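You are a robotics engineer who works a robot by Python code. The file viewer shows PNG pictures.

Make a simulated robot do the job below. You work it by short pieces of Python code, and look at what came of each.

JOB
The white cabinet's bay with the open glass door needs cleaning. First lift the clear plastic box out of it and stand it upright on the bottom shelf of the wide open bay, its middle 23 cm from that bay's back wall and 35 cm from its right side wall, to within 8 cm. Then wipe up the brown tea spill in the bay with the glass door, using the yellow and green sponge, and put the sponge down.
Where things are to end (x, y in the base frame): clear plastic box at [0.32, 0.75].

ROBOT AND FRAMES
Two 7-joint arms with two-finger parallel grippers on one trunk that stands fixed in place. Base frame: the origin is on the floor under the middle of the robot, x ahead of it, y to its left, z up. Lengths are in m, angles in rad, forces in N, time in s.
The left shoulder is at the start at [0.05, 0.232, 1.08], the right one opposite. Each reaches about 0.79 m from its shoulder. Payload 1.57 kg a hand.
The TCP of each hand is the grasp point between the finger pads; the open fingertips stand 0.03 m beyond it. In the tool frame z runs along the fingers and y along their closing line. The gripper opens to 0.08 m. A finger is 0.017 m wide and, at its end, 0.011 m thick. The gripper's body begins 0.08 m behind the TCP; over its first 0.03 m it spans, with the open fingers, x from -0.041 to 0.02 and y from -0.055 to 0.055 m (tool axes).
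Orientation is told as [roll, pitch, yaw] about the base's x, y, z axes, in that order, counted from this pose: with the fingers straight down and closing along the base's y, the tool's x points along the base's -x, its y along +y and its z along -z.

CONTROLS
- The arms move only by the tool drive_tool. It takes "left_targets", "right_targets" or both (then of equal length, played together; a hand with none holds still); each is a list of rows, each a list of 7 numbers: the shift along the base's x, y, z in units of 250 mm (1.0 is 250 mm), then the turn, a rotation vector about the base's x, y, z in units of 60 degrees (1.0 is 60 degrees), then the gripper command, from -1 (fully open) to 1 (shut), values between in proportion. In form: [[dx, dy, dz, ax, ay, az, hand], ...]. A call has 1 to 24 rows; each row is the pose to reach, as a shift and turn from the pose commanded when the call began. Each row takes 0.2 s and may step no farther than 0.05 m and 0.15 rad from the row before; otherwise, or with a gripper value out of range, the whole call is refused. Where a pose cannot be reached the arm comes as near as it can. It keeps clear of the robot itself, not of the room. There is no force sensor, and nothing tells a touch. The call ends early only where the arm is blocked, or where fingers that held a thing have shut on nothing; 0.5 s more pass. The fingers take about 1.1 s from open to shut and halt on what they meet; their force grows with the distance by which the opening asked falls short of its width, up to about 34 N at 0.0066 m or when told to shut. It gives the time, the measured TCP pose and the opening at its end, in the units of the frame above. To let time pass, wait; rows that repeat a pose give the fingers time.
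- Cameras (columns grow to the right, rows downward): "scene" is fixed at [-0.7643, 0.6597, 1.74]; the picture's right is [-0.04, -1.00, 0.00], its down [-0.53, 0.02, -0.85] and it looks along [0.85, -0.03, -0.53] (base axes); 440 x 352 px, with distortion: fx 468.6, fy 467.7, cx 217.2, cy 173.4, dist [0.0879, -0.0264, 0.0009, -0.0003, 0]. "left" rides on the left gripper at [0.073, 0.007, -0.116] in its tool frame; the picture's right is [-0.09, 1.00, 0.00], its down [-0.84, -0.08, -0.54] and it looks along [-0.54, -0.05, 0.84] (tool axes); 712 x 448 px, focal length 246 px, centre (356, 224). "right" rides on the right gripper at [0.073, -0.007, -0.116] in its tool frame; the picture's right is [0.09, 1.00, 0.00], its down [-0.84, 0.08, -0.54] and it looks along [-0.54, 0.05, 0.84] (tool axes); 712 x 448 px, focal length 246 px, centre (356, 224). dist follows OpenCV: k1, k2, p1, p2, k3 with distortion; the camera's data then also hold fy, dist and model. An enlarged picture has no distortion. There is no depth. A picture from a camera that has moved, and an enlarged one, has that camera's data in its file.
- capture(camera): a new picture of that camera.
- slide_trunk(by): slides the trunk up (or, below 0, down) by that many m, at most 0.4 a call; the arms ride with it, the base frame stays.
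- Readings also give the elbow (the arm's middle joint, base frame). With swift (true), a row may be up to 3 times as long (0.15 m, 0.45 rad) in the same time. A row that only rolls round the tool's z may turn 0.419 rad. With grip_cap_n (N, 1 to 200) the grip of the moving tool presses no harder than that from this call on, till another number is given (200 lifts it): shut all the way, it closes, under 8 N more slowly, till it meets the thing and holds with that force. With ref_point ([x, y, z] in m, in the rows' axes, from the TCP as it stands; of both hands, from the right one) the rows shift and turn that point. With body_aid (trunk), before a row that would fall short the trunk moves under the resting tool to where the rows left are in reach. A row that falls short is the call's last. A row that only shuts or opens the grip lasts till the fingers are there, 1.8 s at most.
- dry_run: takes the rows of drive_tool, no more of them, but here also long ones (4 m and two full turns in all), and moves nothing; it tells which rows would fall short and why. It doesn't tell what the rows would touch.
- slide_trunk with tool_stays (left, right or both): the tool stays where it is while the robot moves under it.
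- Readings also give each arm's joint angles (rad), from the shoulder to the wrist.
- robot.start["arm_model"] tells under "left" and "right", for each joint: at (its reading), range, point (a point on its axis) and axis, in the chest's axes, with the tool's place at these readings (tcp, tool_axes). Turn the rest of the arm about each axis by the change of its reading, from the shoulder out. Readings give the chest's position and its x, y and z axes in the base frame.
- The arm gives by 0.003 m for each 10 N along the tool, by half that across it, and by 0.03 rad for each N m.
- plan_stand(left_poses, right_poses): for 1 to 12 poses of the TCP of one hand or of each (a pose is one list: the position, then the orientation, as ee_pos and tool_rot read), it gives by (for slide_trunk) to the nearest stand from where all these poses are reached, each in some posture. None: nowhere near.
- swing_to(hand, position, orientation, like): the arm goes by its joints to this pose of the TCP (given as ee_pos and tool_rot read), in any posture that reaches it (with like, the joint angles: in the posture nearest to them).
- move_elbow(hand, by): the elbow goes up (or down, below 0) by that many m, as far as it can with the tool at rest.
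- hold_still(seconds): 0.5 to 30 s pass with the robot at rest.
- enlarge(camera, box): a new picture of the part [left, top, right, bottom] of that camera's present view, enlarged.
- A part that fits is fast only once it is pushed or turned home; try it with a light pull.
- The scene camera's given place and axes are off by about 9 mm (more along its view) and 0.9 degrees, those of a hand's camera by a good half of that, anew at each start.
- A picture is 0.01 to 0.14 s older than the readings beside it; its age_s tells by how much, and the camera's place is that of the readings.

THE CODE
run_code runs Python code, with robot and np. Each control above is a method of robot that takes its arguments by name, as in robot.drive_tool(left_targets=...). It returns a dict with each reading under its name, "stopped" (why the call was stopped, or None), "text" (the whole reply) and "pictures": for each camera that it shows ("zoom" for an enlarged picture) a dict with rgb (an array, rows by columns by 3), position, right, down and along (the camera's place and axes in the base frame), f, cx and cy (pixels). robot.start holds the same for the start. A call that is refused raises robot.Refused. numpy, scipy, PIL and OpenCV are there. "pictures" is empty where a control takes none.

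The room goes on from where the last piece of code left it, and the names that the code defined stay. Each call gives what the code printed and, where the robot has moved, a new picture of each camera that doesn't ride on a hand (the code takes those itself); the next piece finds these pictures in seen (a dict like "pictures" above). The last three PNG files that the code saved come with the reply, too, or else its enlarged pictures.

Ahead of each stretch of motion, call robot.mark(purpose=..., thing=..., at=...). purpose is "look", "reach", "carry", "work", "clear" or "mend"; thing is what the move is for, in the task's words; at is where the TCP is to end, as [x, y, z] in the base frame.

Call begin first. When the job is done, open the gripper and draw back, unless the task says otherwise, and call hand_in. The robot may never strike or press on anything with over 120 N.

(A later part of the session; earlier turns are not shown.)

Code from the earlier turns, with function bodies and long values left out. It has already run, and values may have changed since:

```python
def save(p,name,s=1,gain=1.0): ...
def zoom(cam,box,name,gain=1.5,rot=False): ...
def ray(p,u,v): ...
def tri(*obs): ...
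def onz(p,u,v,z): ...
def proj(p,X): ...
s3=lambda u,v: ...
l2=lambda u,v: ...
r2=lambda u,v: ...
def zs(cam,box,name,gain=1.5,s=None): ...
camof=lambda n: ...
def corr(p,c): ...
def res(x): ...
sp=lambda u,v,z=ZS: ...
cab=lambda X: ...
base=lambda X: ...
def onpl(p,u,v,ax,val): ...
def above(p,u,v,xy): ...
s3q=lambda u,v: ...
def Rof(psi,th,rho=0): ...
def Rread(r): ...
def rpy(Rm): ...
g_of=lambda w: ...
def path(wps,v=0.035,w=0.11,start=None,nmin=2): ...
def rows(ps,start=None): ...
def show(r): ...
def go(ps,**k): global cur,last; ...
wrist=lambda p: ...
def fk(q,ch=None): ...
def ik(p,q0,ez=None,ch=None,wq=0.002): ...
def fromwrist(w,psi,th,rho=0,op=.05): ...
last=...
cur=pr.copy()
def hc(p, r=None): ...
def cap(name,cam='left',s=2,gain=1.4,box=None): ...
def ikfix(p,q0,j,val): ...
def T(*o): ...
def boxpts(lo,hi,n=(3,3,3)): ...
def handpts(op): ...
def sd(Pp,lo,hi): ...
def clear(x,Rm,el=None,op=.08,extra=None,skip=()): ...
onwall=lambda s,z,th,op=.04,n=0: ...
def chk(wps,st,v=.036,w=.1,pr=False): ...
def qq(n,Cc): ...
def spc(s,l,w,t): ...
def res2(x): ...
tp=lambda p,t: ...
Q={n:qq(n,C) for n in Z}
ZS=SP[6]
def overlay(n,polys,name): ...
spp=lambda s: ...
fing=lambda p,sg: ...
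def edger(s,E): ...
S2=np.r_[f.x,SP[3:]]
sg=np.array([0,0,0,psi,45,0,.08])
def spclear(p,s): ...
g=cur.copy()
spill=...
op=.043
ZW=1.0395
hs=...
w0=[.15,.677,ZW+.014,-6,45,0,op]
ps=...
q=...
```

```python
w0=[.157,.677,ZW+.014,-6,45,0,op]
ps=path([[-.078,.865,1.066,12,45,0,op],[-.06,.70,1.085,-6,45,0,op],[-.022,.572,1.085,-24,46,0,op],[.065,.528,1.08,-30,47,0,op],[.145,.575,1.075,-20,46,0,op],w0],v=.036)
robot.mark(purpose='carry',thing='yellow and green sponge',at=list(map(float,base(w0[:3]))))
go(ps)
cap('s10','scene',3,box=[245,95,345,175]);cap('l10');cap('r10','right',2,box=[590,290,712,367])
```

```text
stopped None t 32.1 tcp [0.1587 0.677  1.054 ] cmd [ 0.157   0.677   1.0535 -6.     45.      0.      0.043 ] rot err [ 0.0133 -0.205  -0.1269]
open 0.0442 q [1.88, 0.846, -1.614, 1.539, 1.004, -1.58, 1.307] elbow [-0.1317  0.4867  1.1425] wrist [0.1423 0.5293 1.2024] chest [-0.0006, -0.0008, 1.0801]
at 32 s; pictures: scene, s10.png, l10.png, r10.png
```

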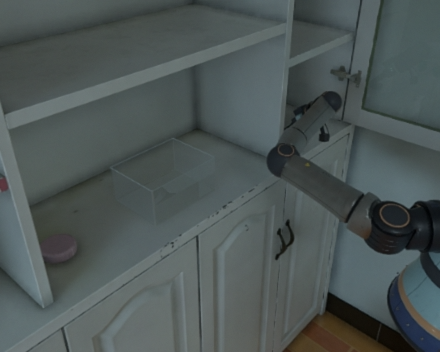

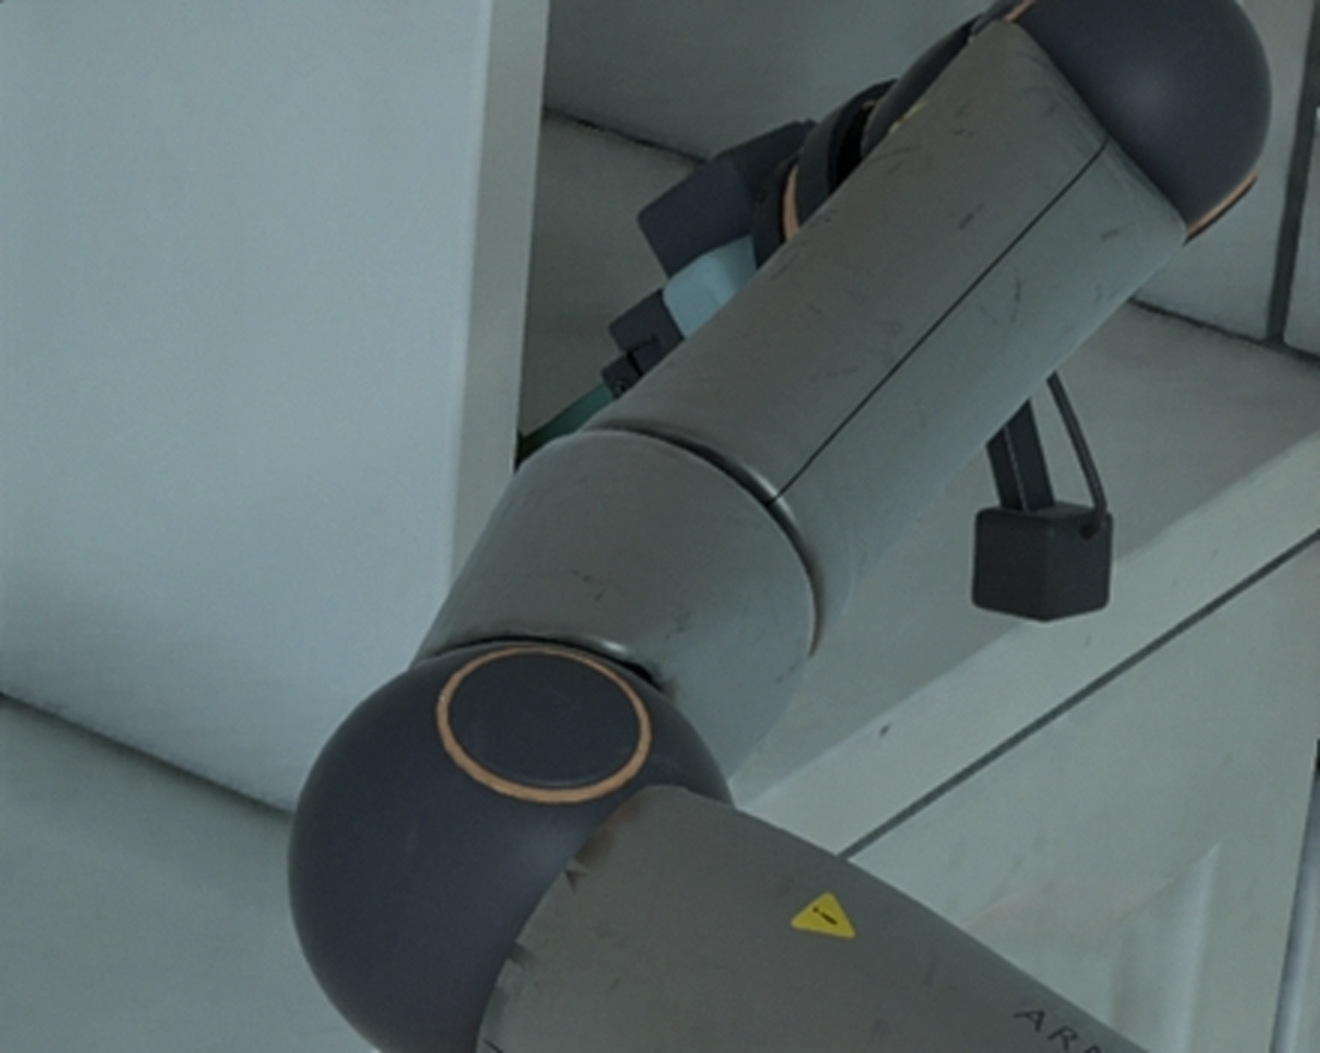

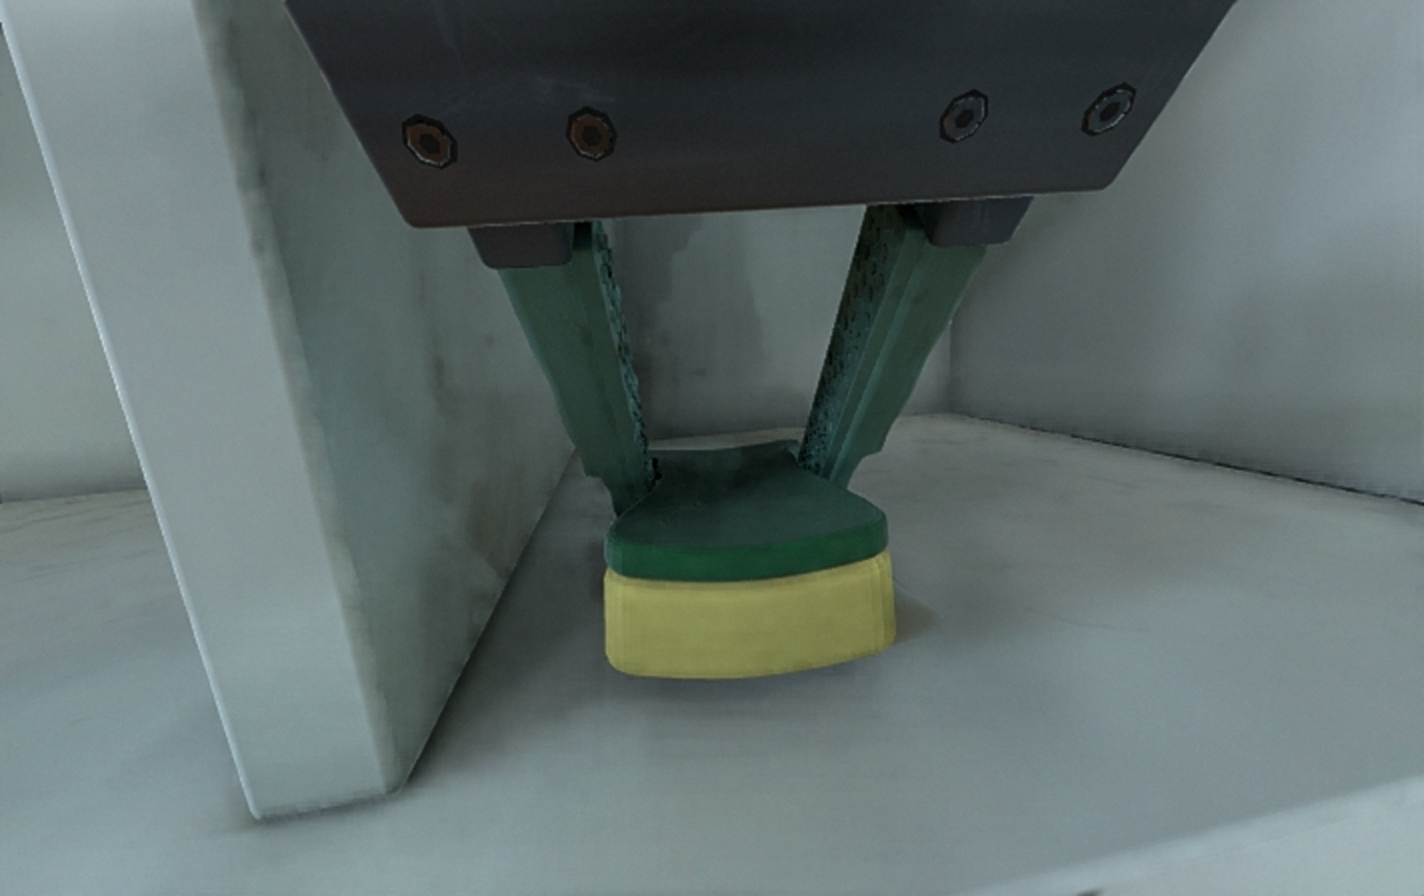

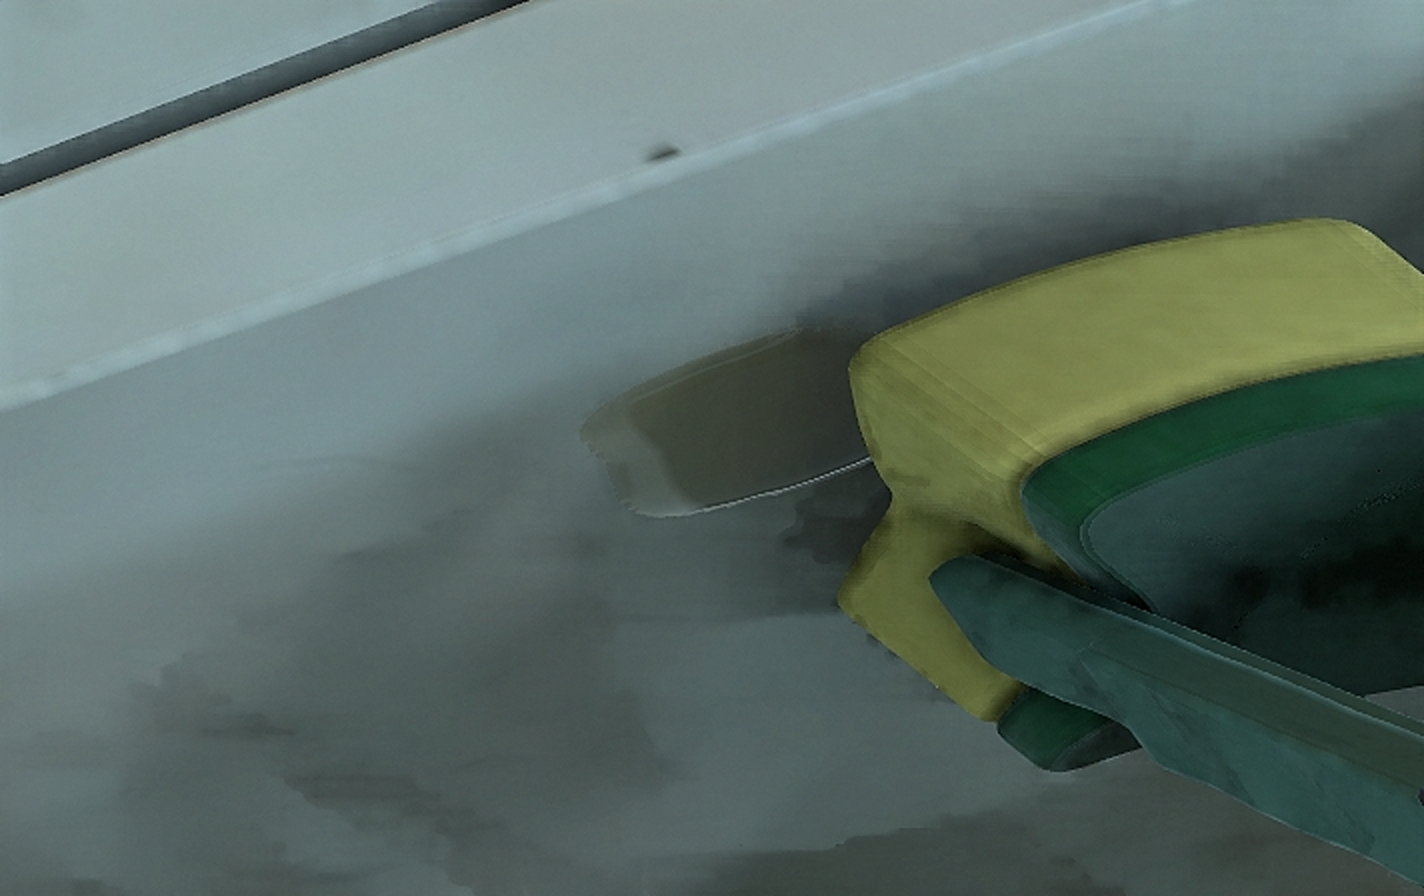

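```python
zw=ZW-.0015
W=lambda a,b,z=None,psi=-6:[a,b,zw if z is None else z,psi,45,0,op]
ps=path([W(.158,.677,zw+.002),W(.166,.677),W(.262,.677)],v=.006)
print(len(ps))
robot.mark(purpose='work',thing='brown tea spill',at=list(map(float,base(ps[-1][:3]))))
go(ps)
cap('s11','scene',3,box=[245,95,345,175]);cap('l11');cap('r11','right',2,box=[590,290,712,367])
```

```text
22
stopped None t 36.8 tcp [0.2604 0.6763 1.039 ] cmd [ 0.262  0.677  1.038 -6.    45.     0.     0.043] rot err [ 0.0217 -0.1244  0.0114]
open 0.0445 q [1.812, 0.497, -1.628, 1.141, 0.979, -1.501, 1.302] elbow [-0.0323  0.4696  1.1431] wrist [0.2446 0.5286 1.1874] chest [-0.0009, -0.0008, 1.0802]
at 37 s; pictures: scene, s11.png, l11.png, r11.png
```

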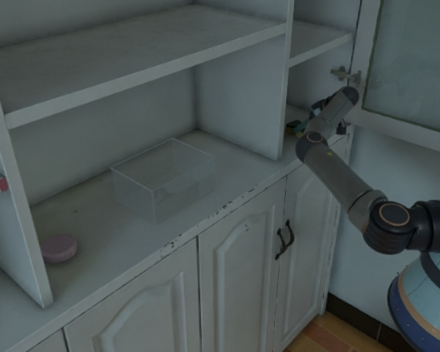

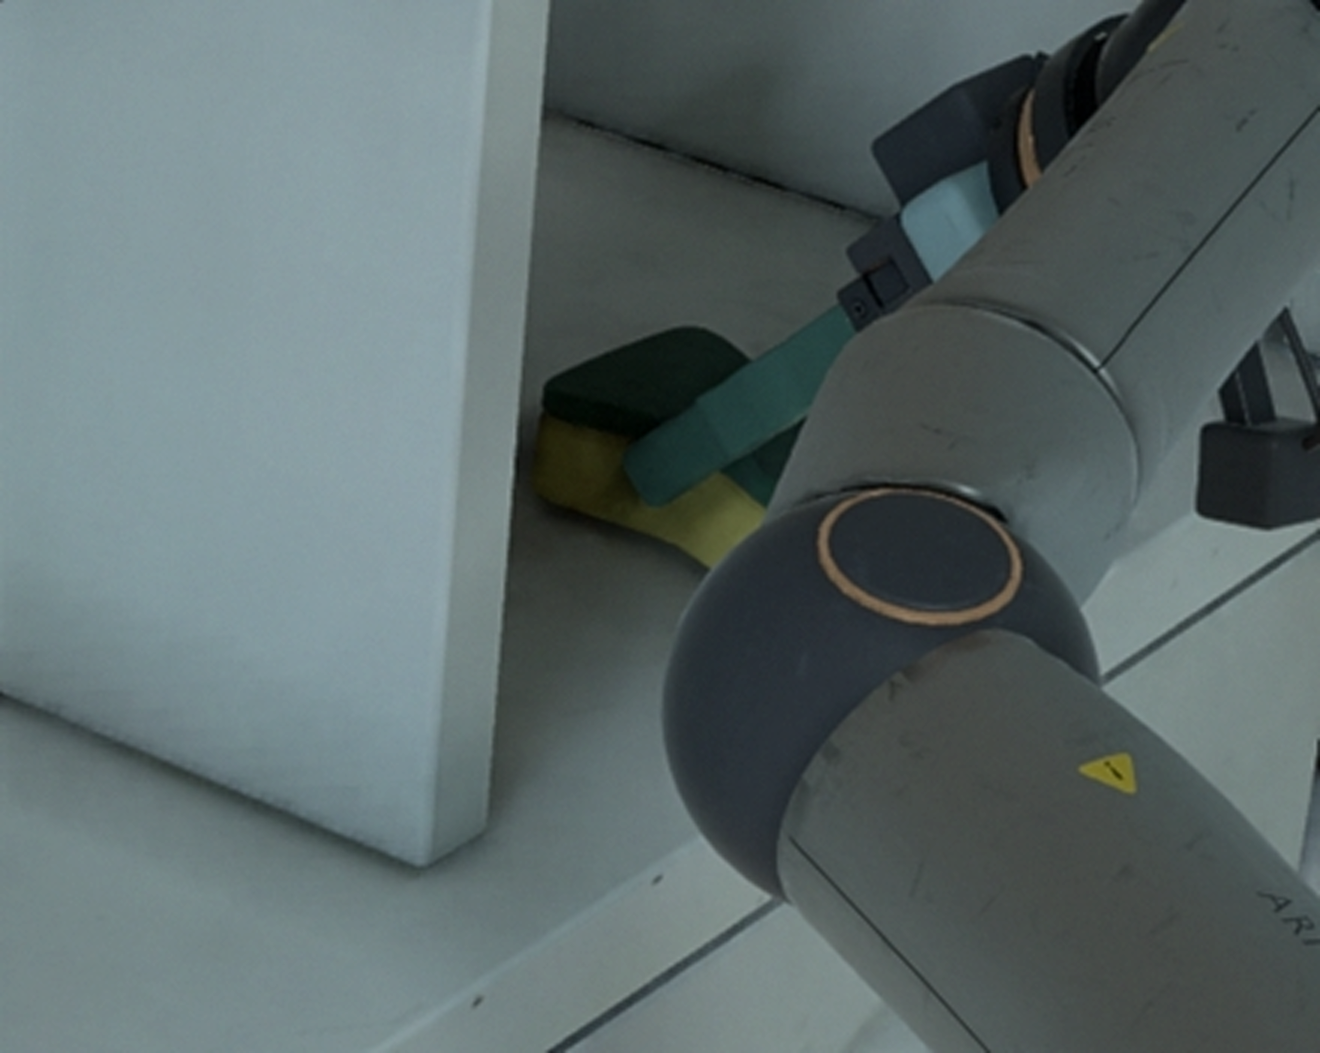

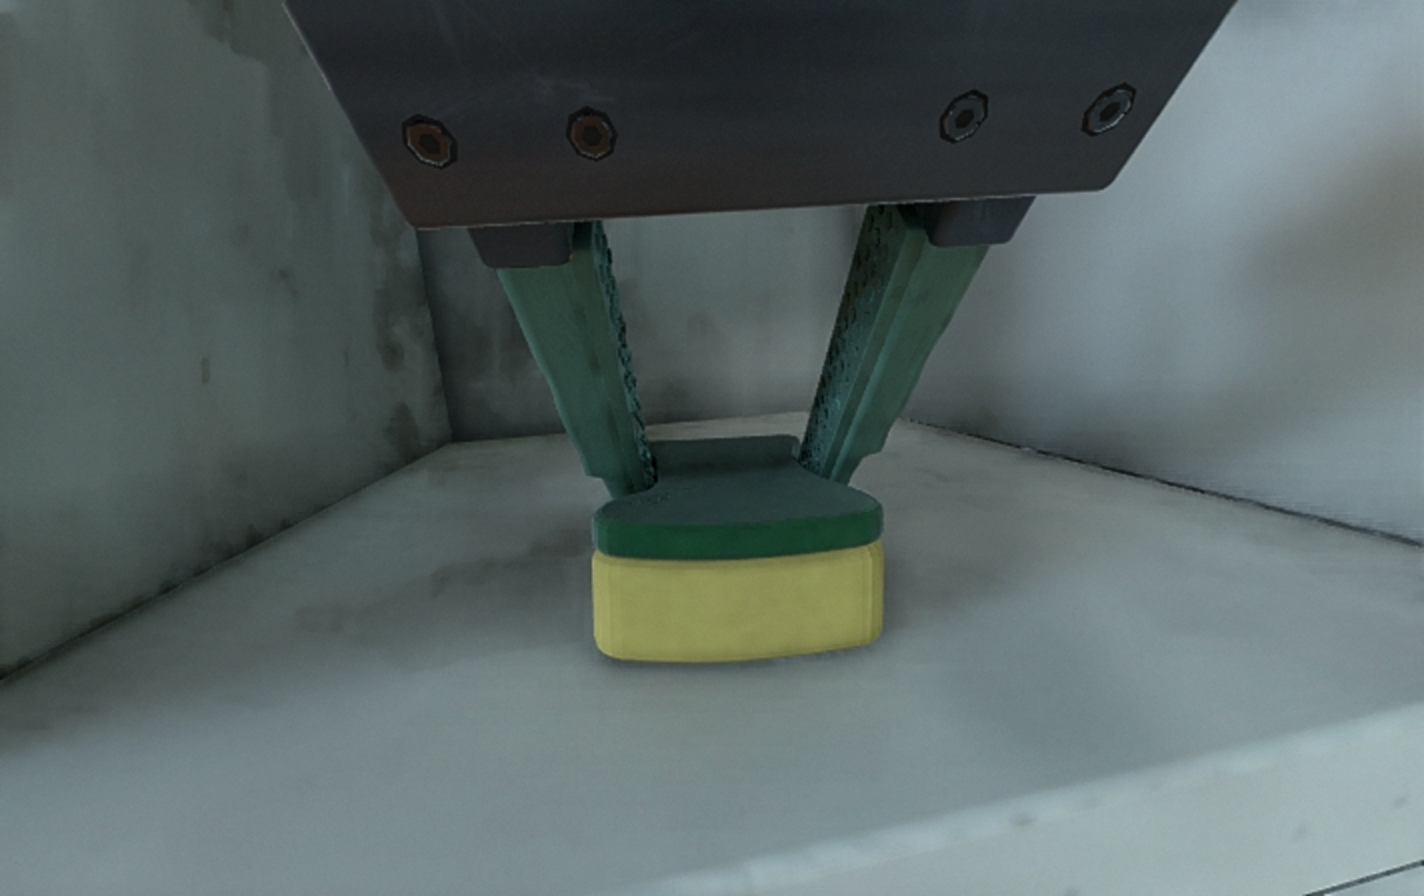

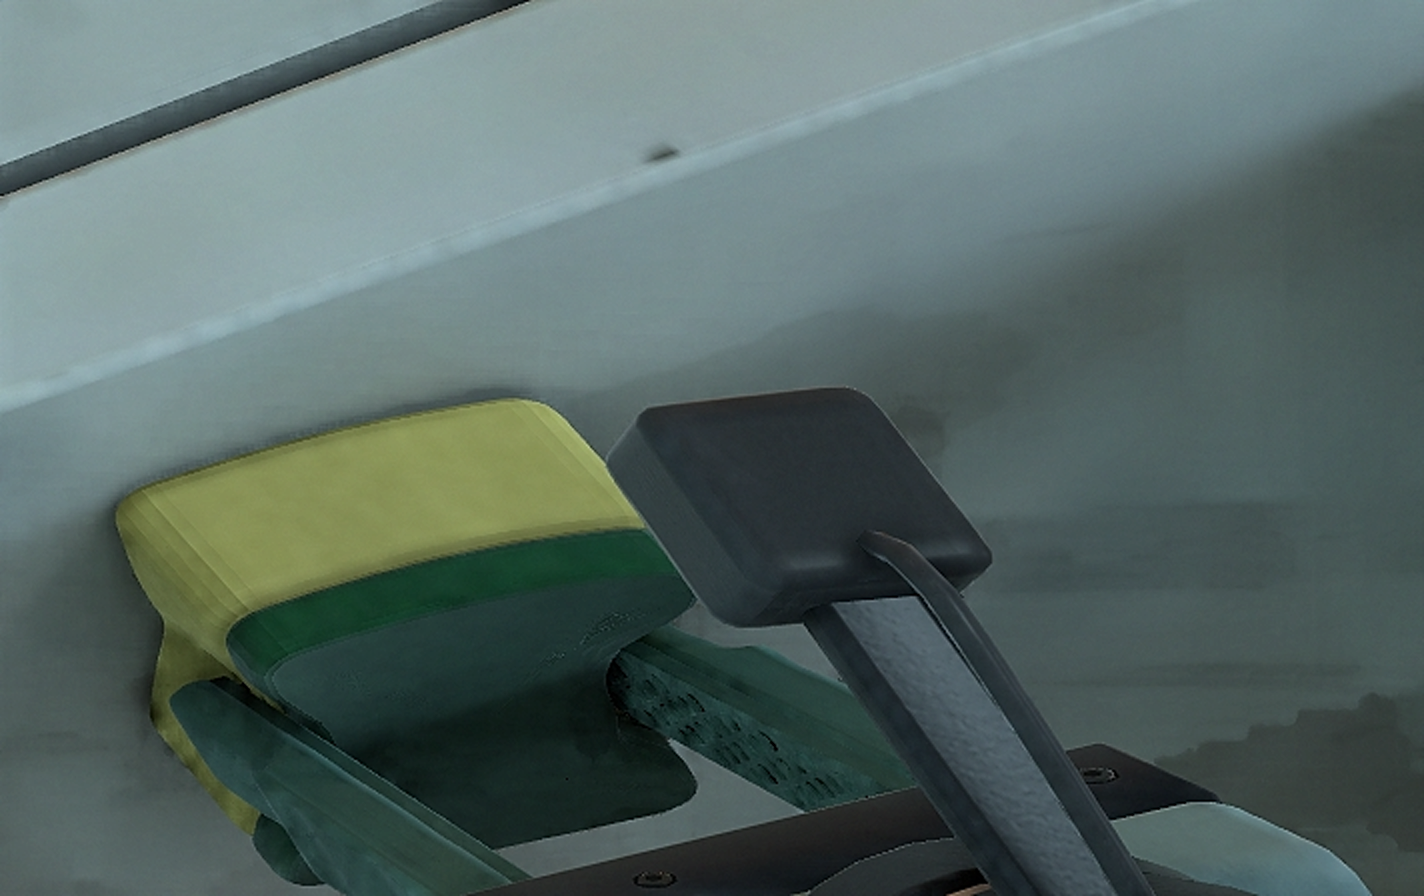

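```python
print(proj(Q['l11'],base(spill)))
cap('l11z','left',2,box=[400,80,590,200],gain=1.9);overlay('l11z',[spill],'o.png')
cap('s11z','scene',3,box=[265,120,325,165],gain=2.0)
```

```text
[[582.2605 605.6483]
 [538.3421 632.5316]
 [440.1634 651.1941]
 [411.0701 636.2265]
 [368.2453 623.3475]
 [368.5853 610.5381]
 [439.7775 572.2271]
 [500.0327 555.1031]
 [554.4485 551.478 ]
 [578.9918 555.8323]]
at 37 s; pictures: l11z.png, o.png, s11z.png
```

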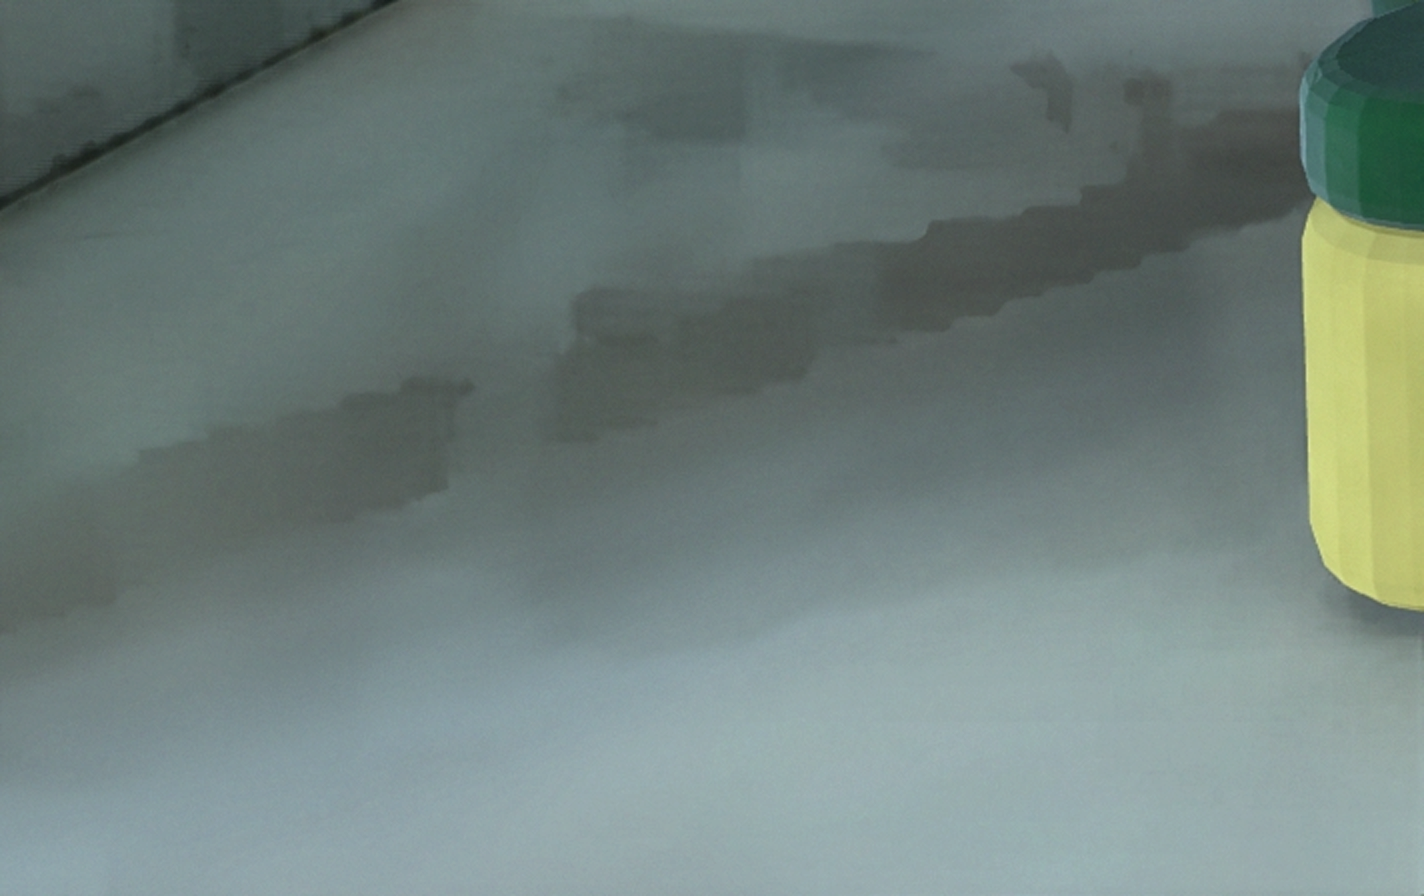

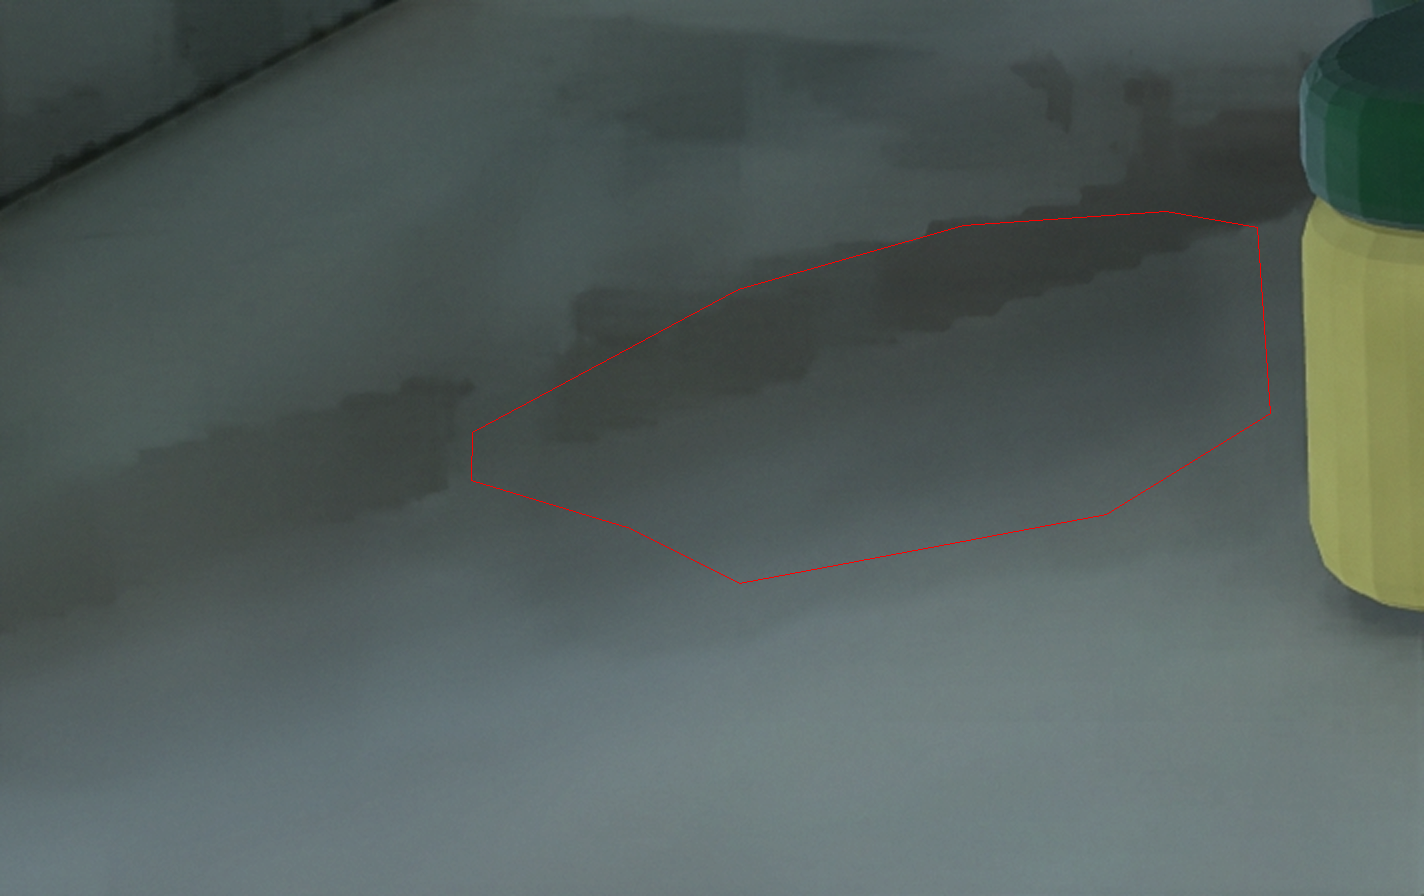

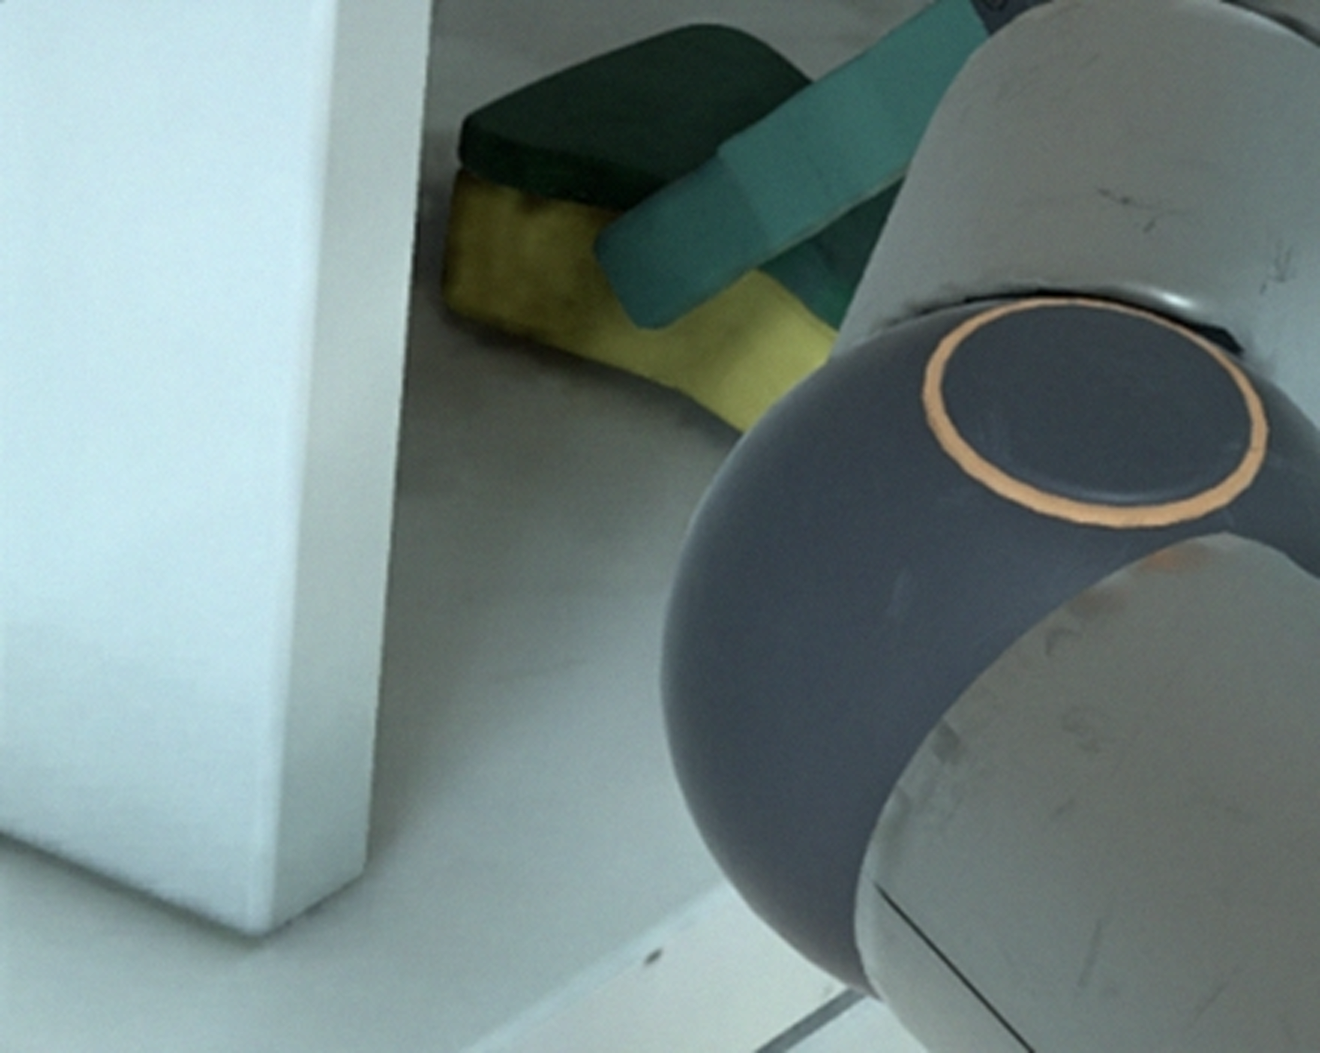

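```python
ps=path([W(.21,.681),W(.156,.680)],v=.009)
robot.mark(purpose='work',thing='brown tea spill',at=list(map(float,base(ps[-1][:3]))))
go(ps)
cap('l12');cap('r12','right',2,box=[590,290,712,367],gain=1.8)
```

```text
stopped None t 40.1 tcp [0.1557 0.6795 1.0394] cmd [ 0.156  0.68   1.038 -6.    45.     0.     0.043] rot err [ 0.176  -0.3029 -0.1511]
open 0.0445 q [1.852, 0.867, -1.627, 1.564, 0.981, -1.548, 1.33] elbow [-0.1368  0.4892  1.1348] wrist [0.139  0.5314 1.1874] chest [-0.0005, -0.0023, 1.0806]
at 40 s; pictures: scene, l12.png, r12.png
```

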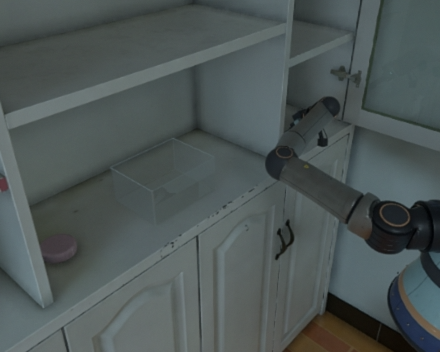

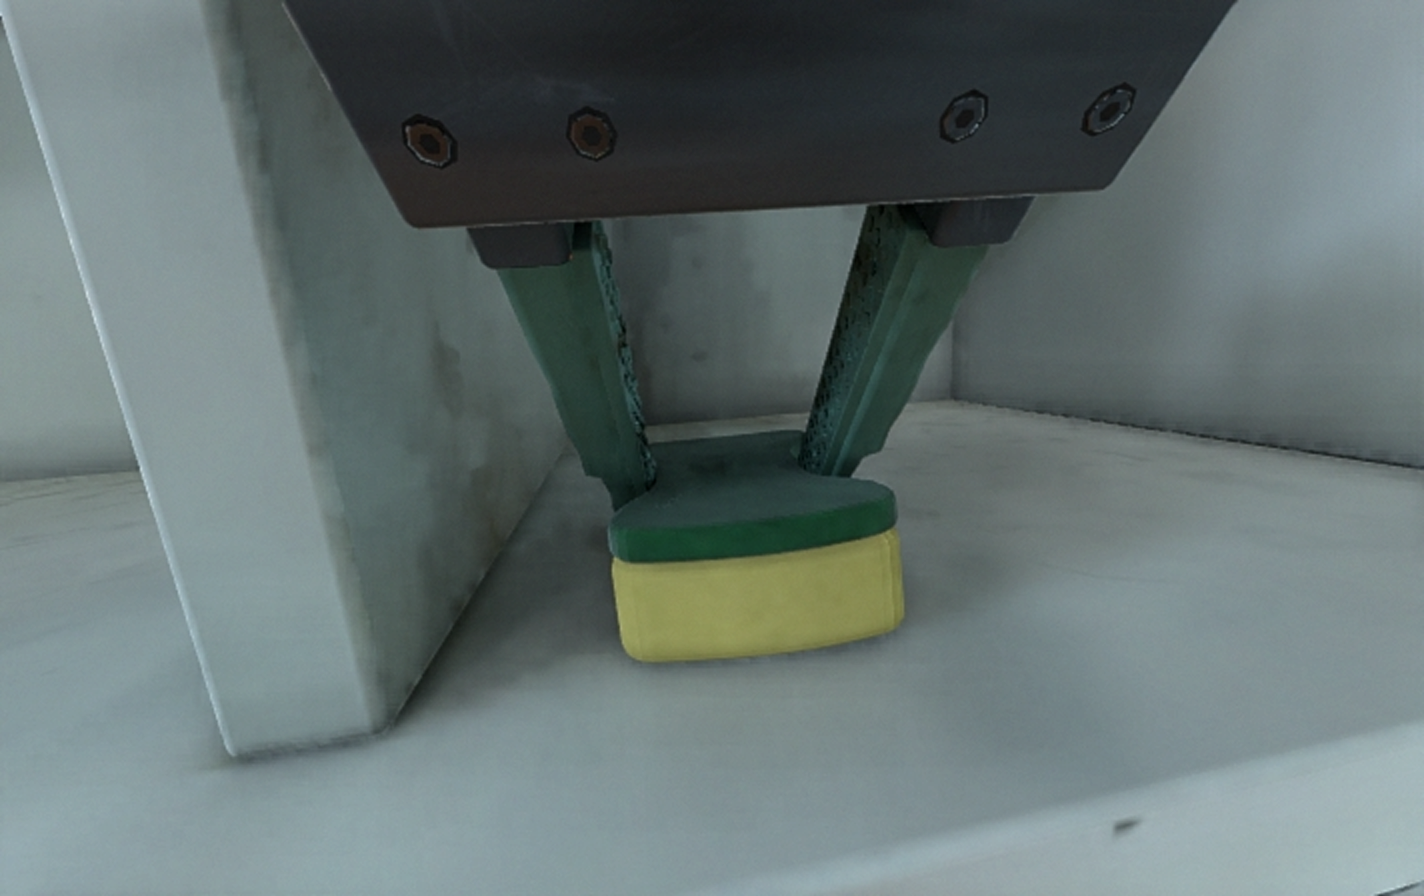

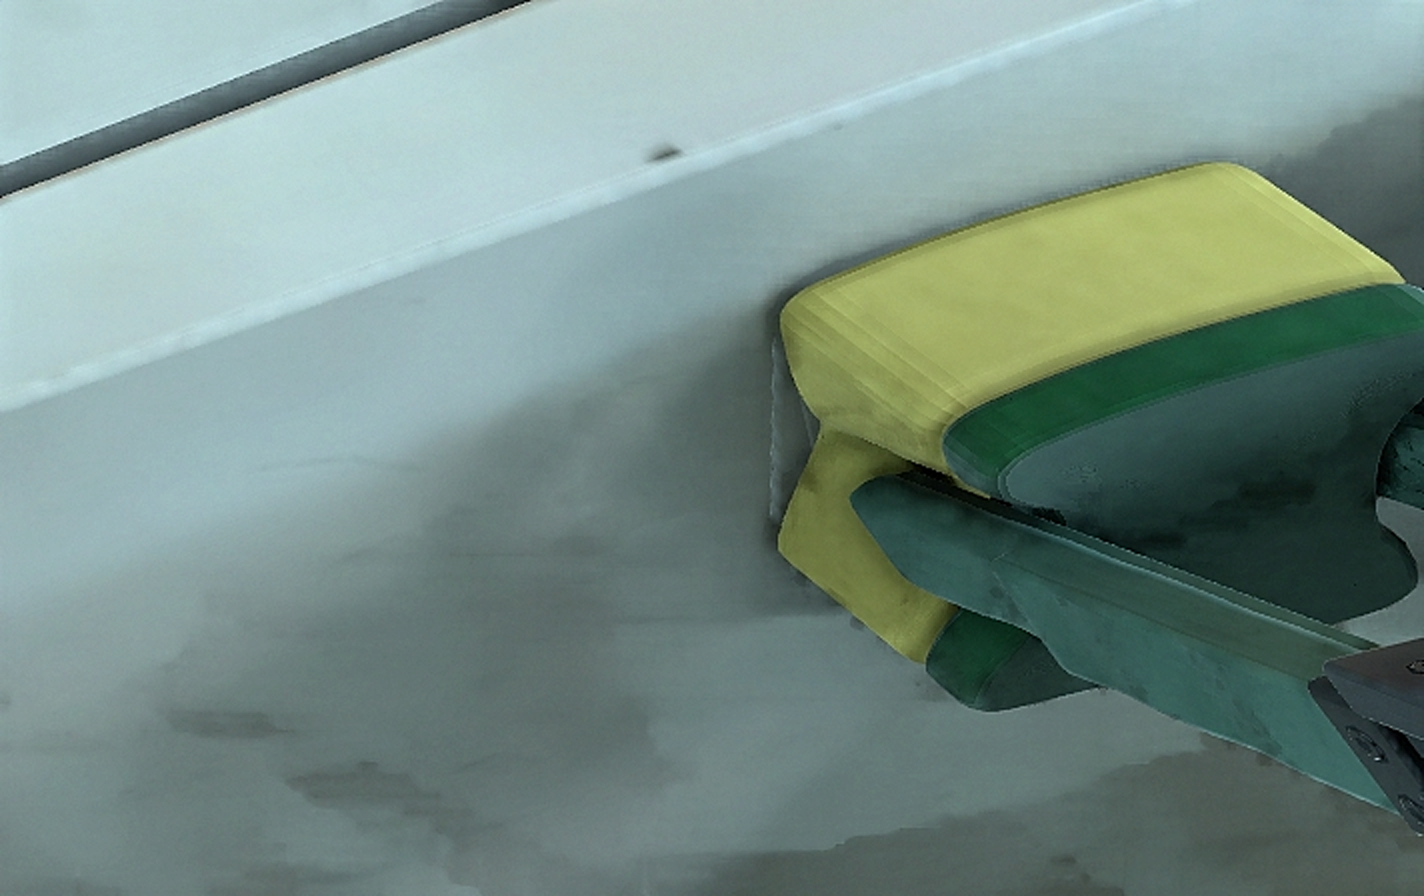

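```python
cap('r12z','right',2,box=[640,310,685,342],gain=2.4)
cap('l12z','left',2,box=[200,100,330,200],gain=1.9)
```

```text
at 40 s; pictures: r12z.png, l12z.png
```

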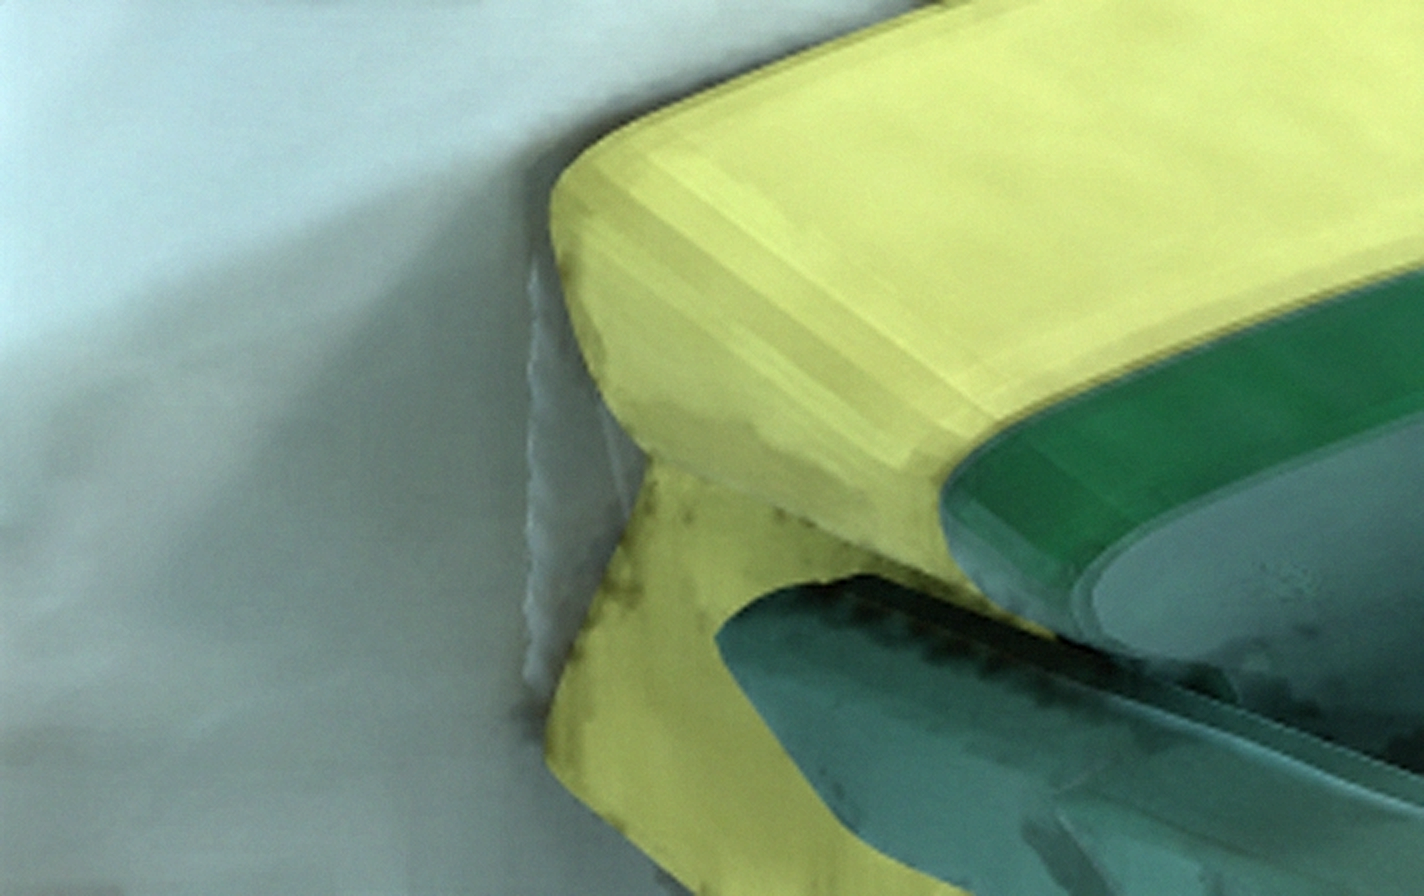

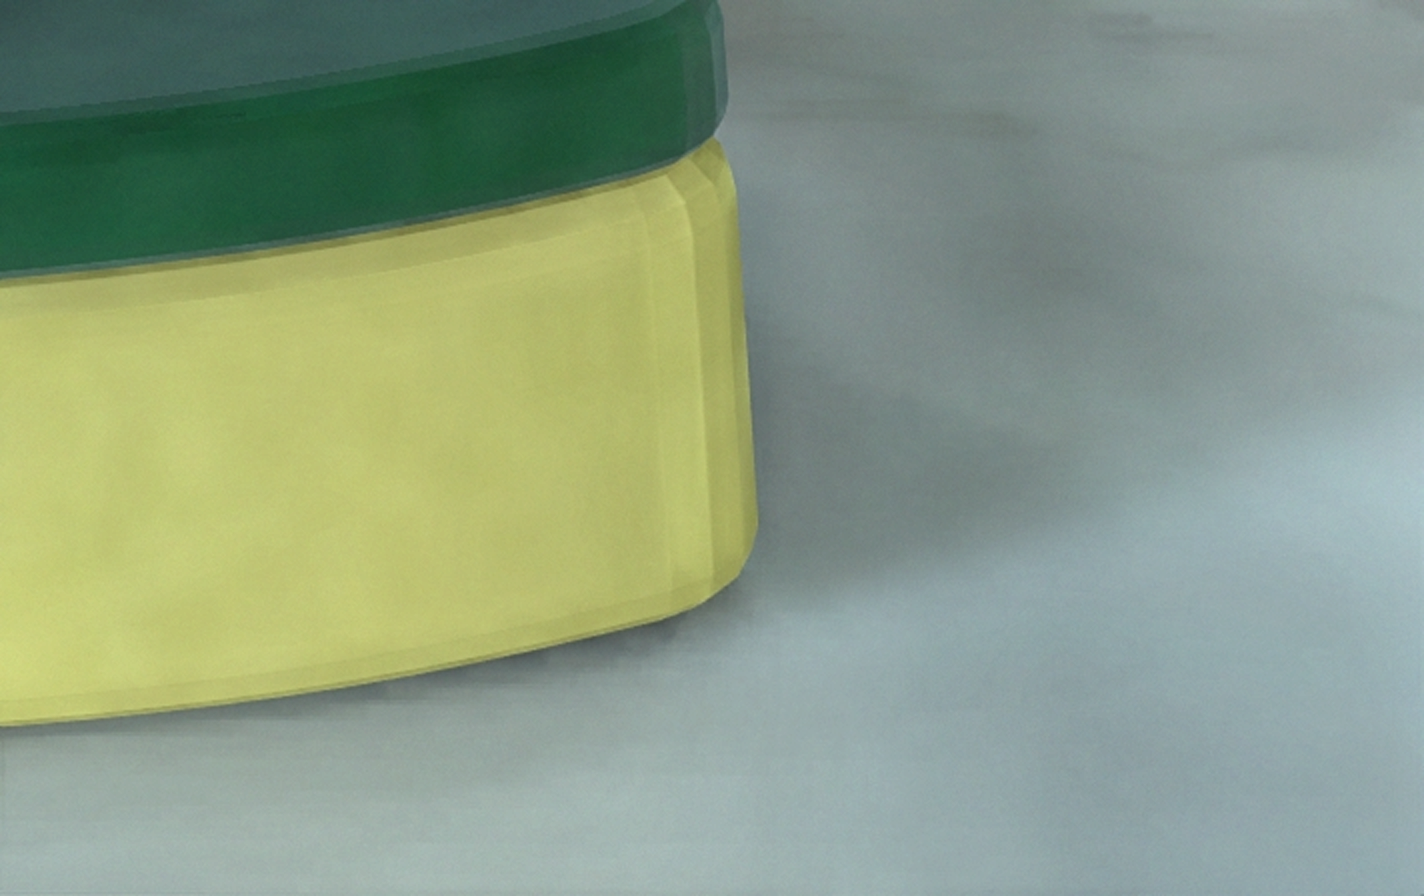

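```python
fin=np.r_[np.array([-.071,.886])-.0098*np.array([-np.sin(np.radians(28)),np.cos(np.radians(28))]),ZW+.0005,28,45,0,op]
ps=path([W(.157,.672,ZW+.018),[.147,.58,1.08,-19,46,0,op],[.09,.53,1.083,-28,47,0,op],[.02,.54,1.085,-27,47,0,op]],v=.03)
print(min(clear(base(p[:3]),Rof(*p[3:6]),None,op,hs,[('held','counter'),('fing','counter')])[0] for p in ps))
robot.mark(purpose='carry',thing='yellow and green sponge',at=list(map(float,base(fin[:3]))))
go(ps)
cap('s13','scene',3,box=[265,120,325,165],gain=2.0);cap('l13');cap('r13','right',2,box=[610,300,712,364],gain=1.8)
```

```text
(0.016, 'body', 'div')
stopped None t 42.7 tcp [0.0202 0.5381 1.0857] cmd [  0.02    0.54    1.085 -27.     47.      0.      0.043] rot err [ 0.1022 -0.1396 -0.0357]
open 0.0442 q [2.037, 1.478, -1.389, 2.34, 1.297, -1.656, 1.082] elbow [-0.3079  0.437   1.1025] wrist [-0.0499  0.4011  1.2285] chest [-0.0005, -0.0019, 1.0808]
at 43 s; pictures: scene, s13.png, l13.png, r13.png
```

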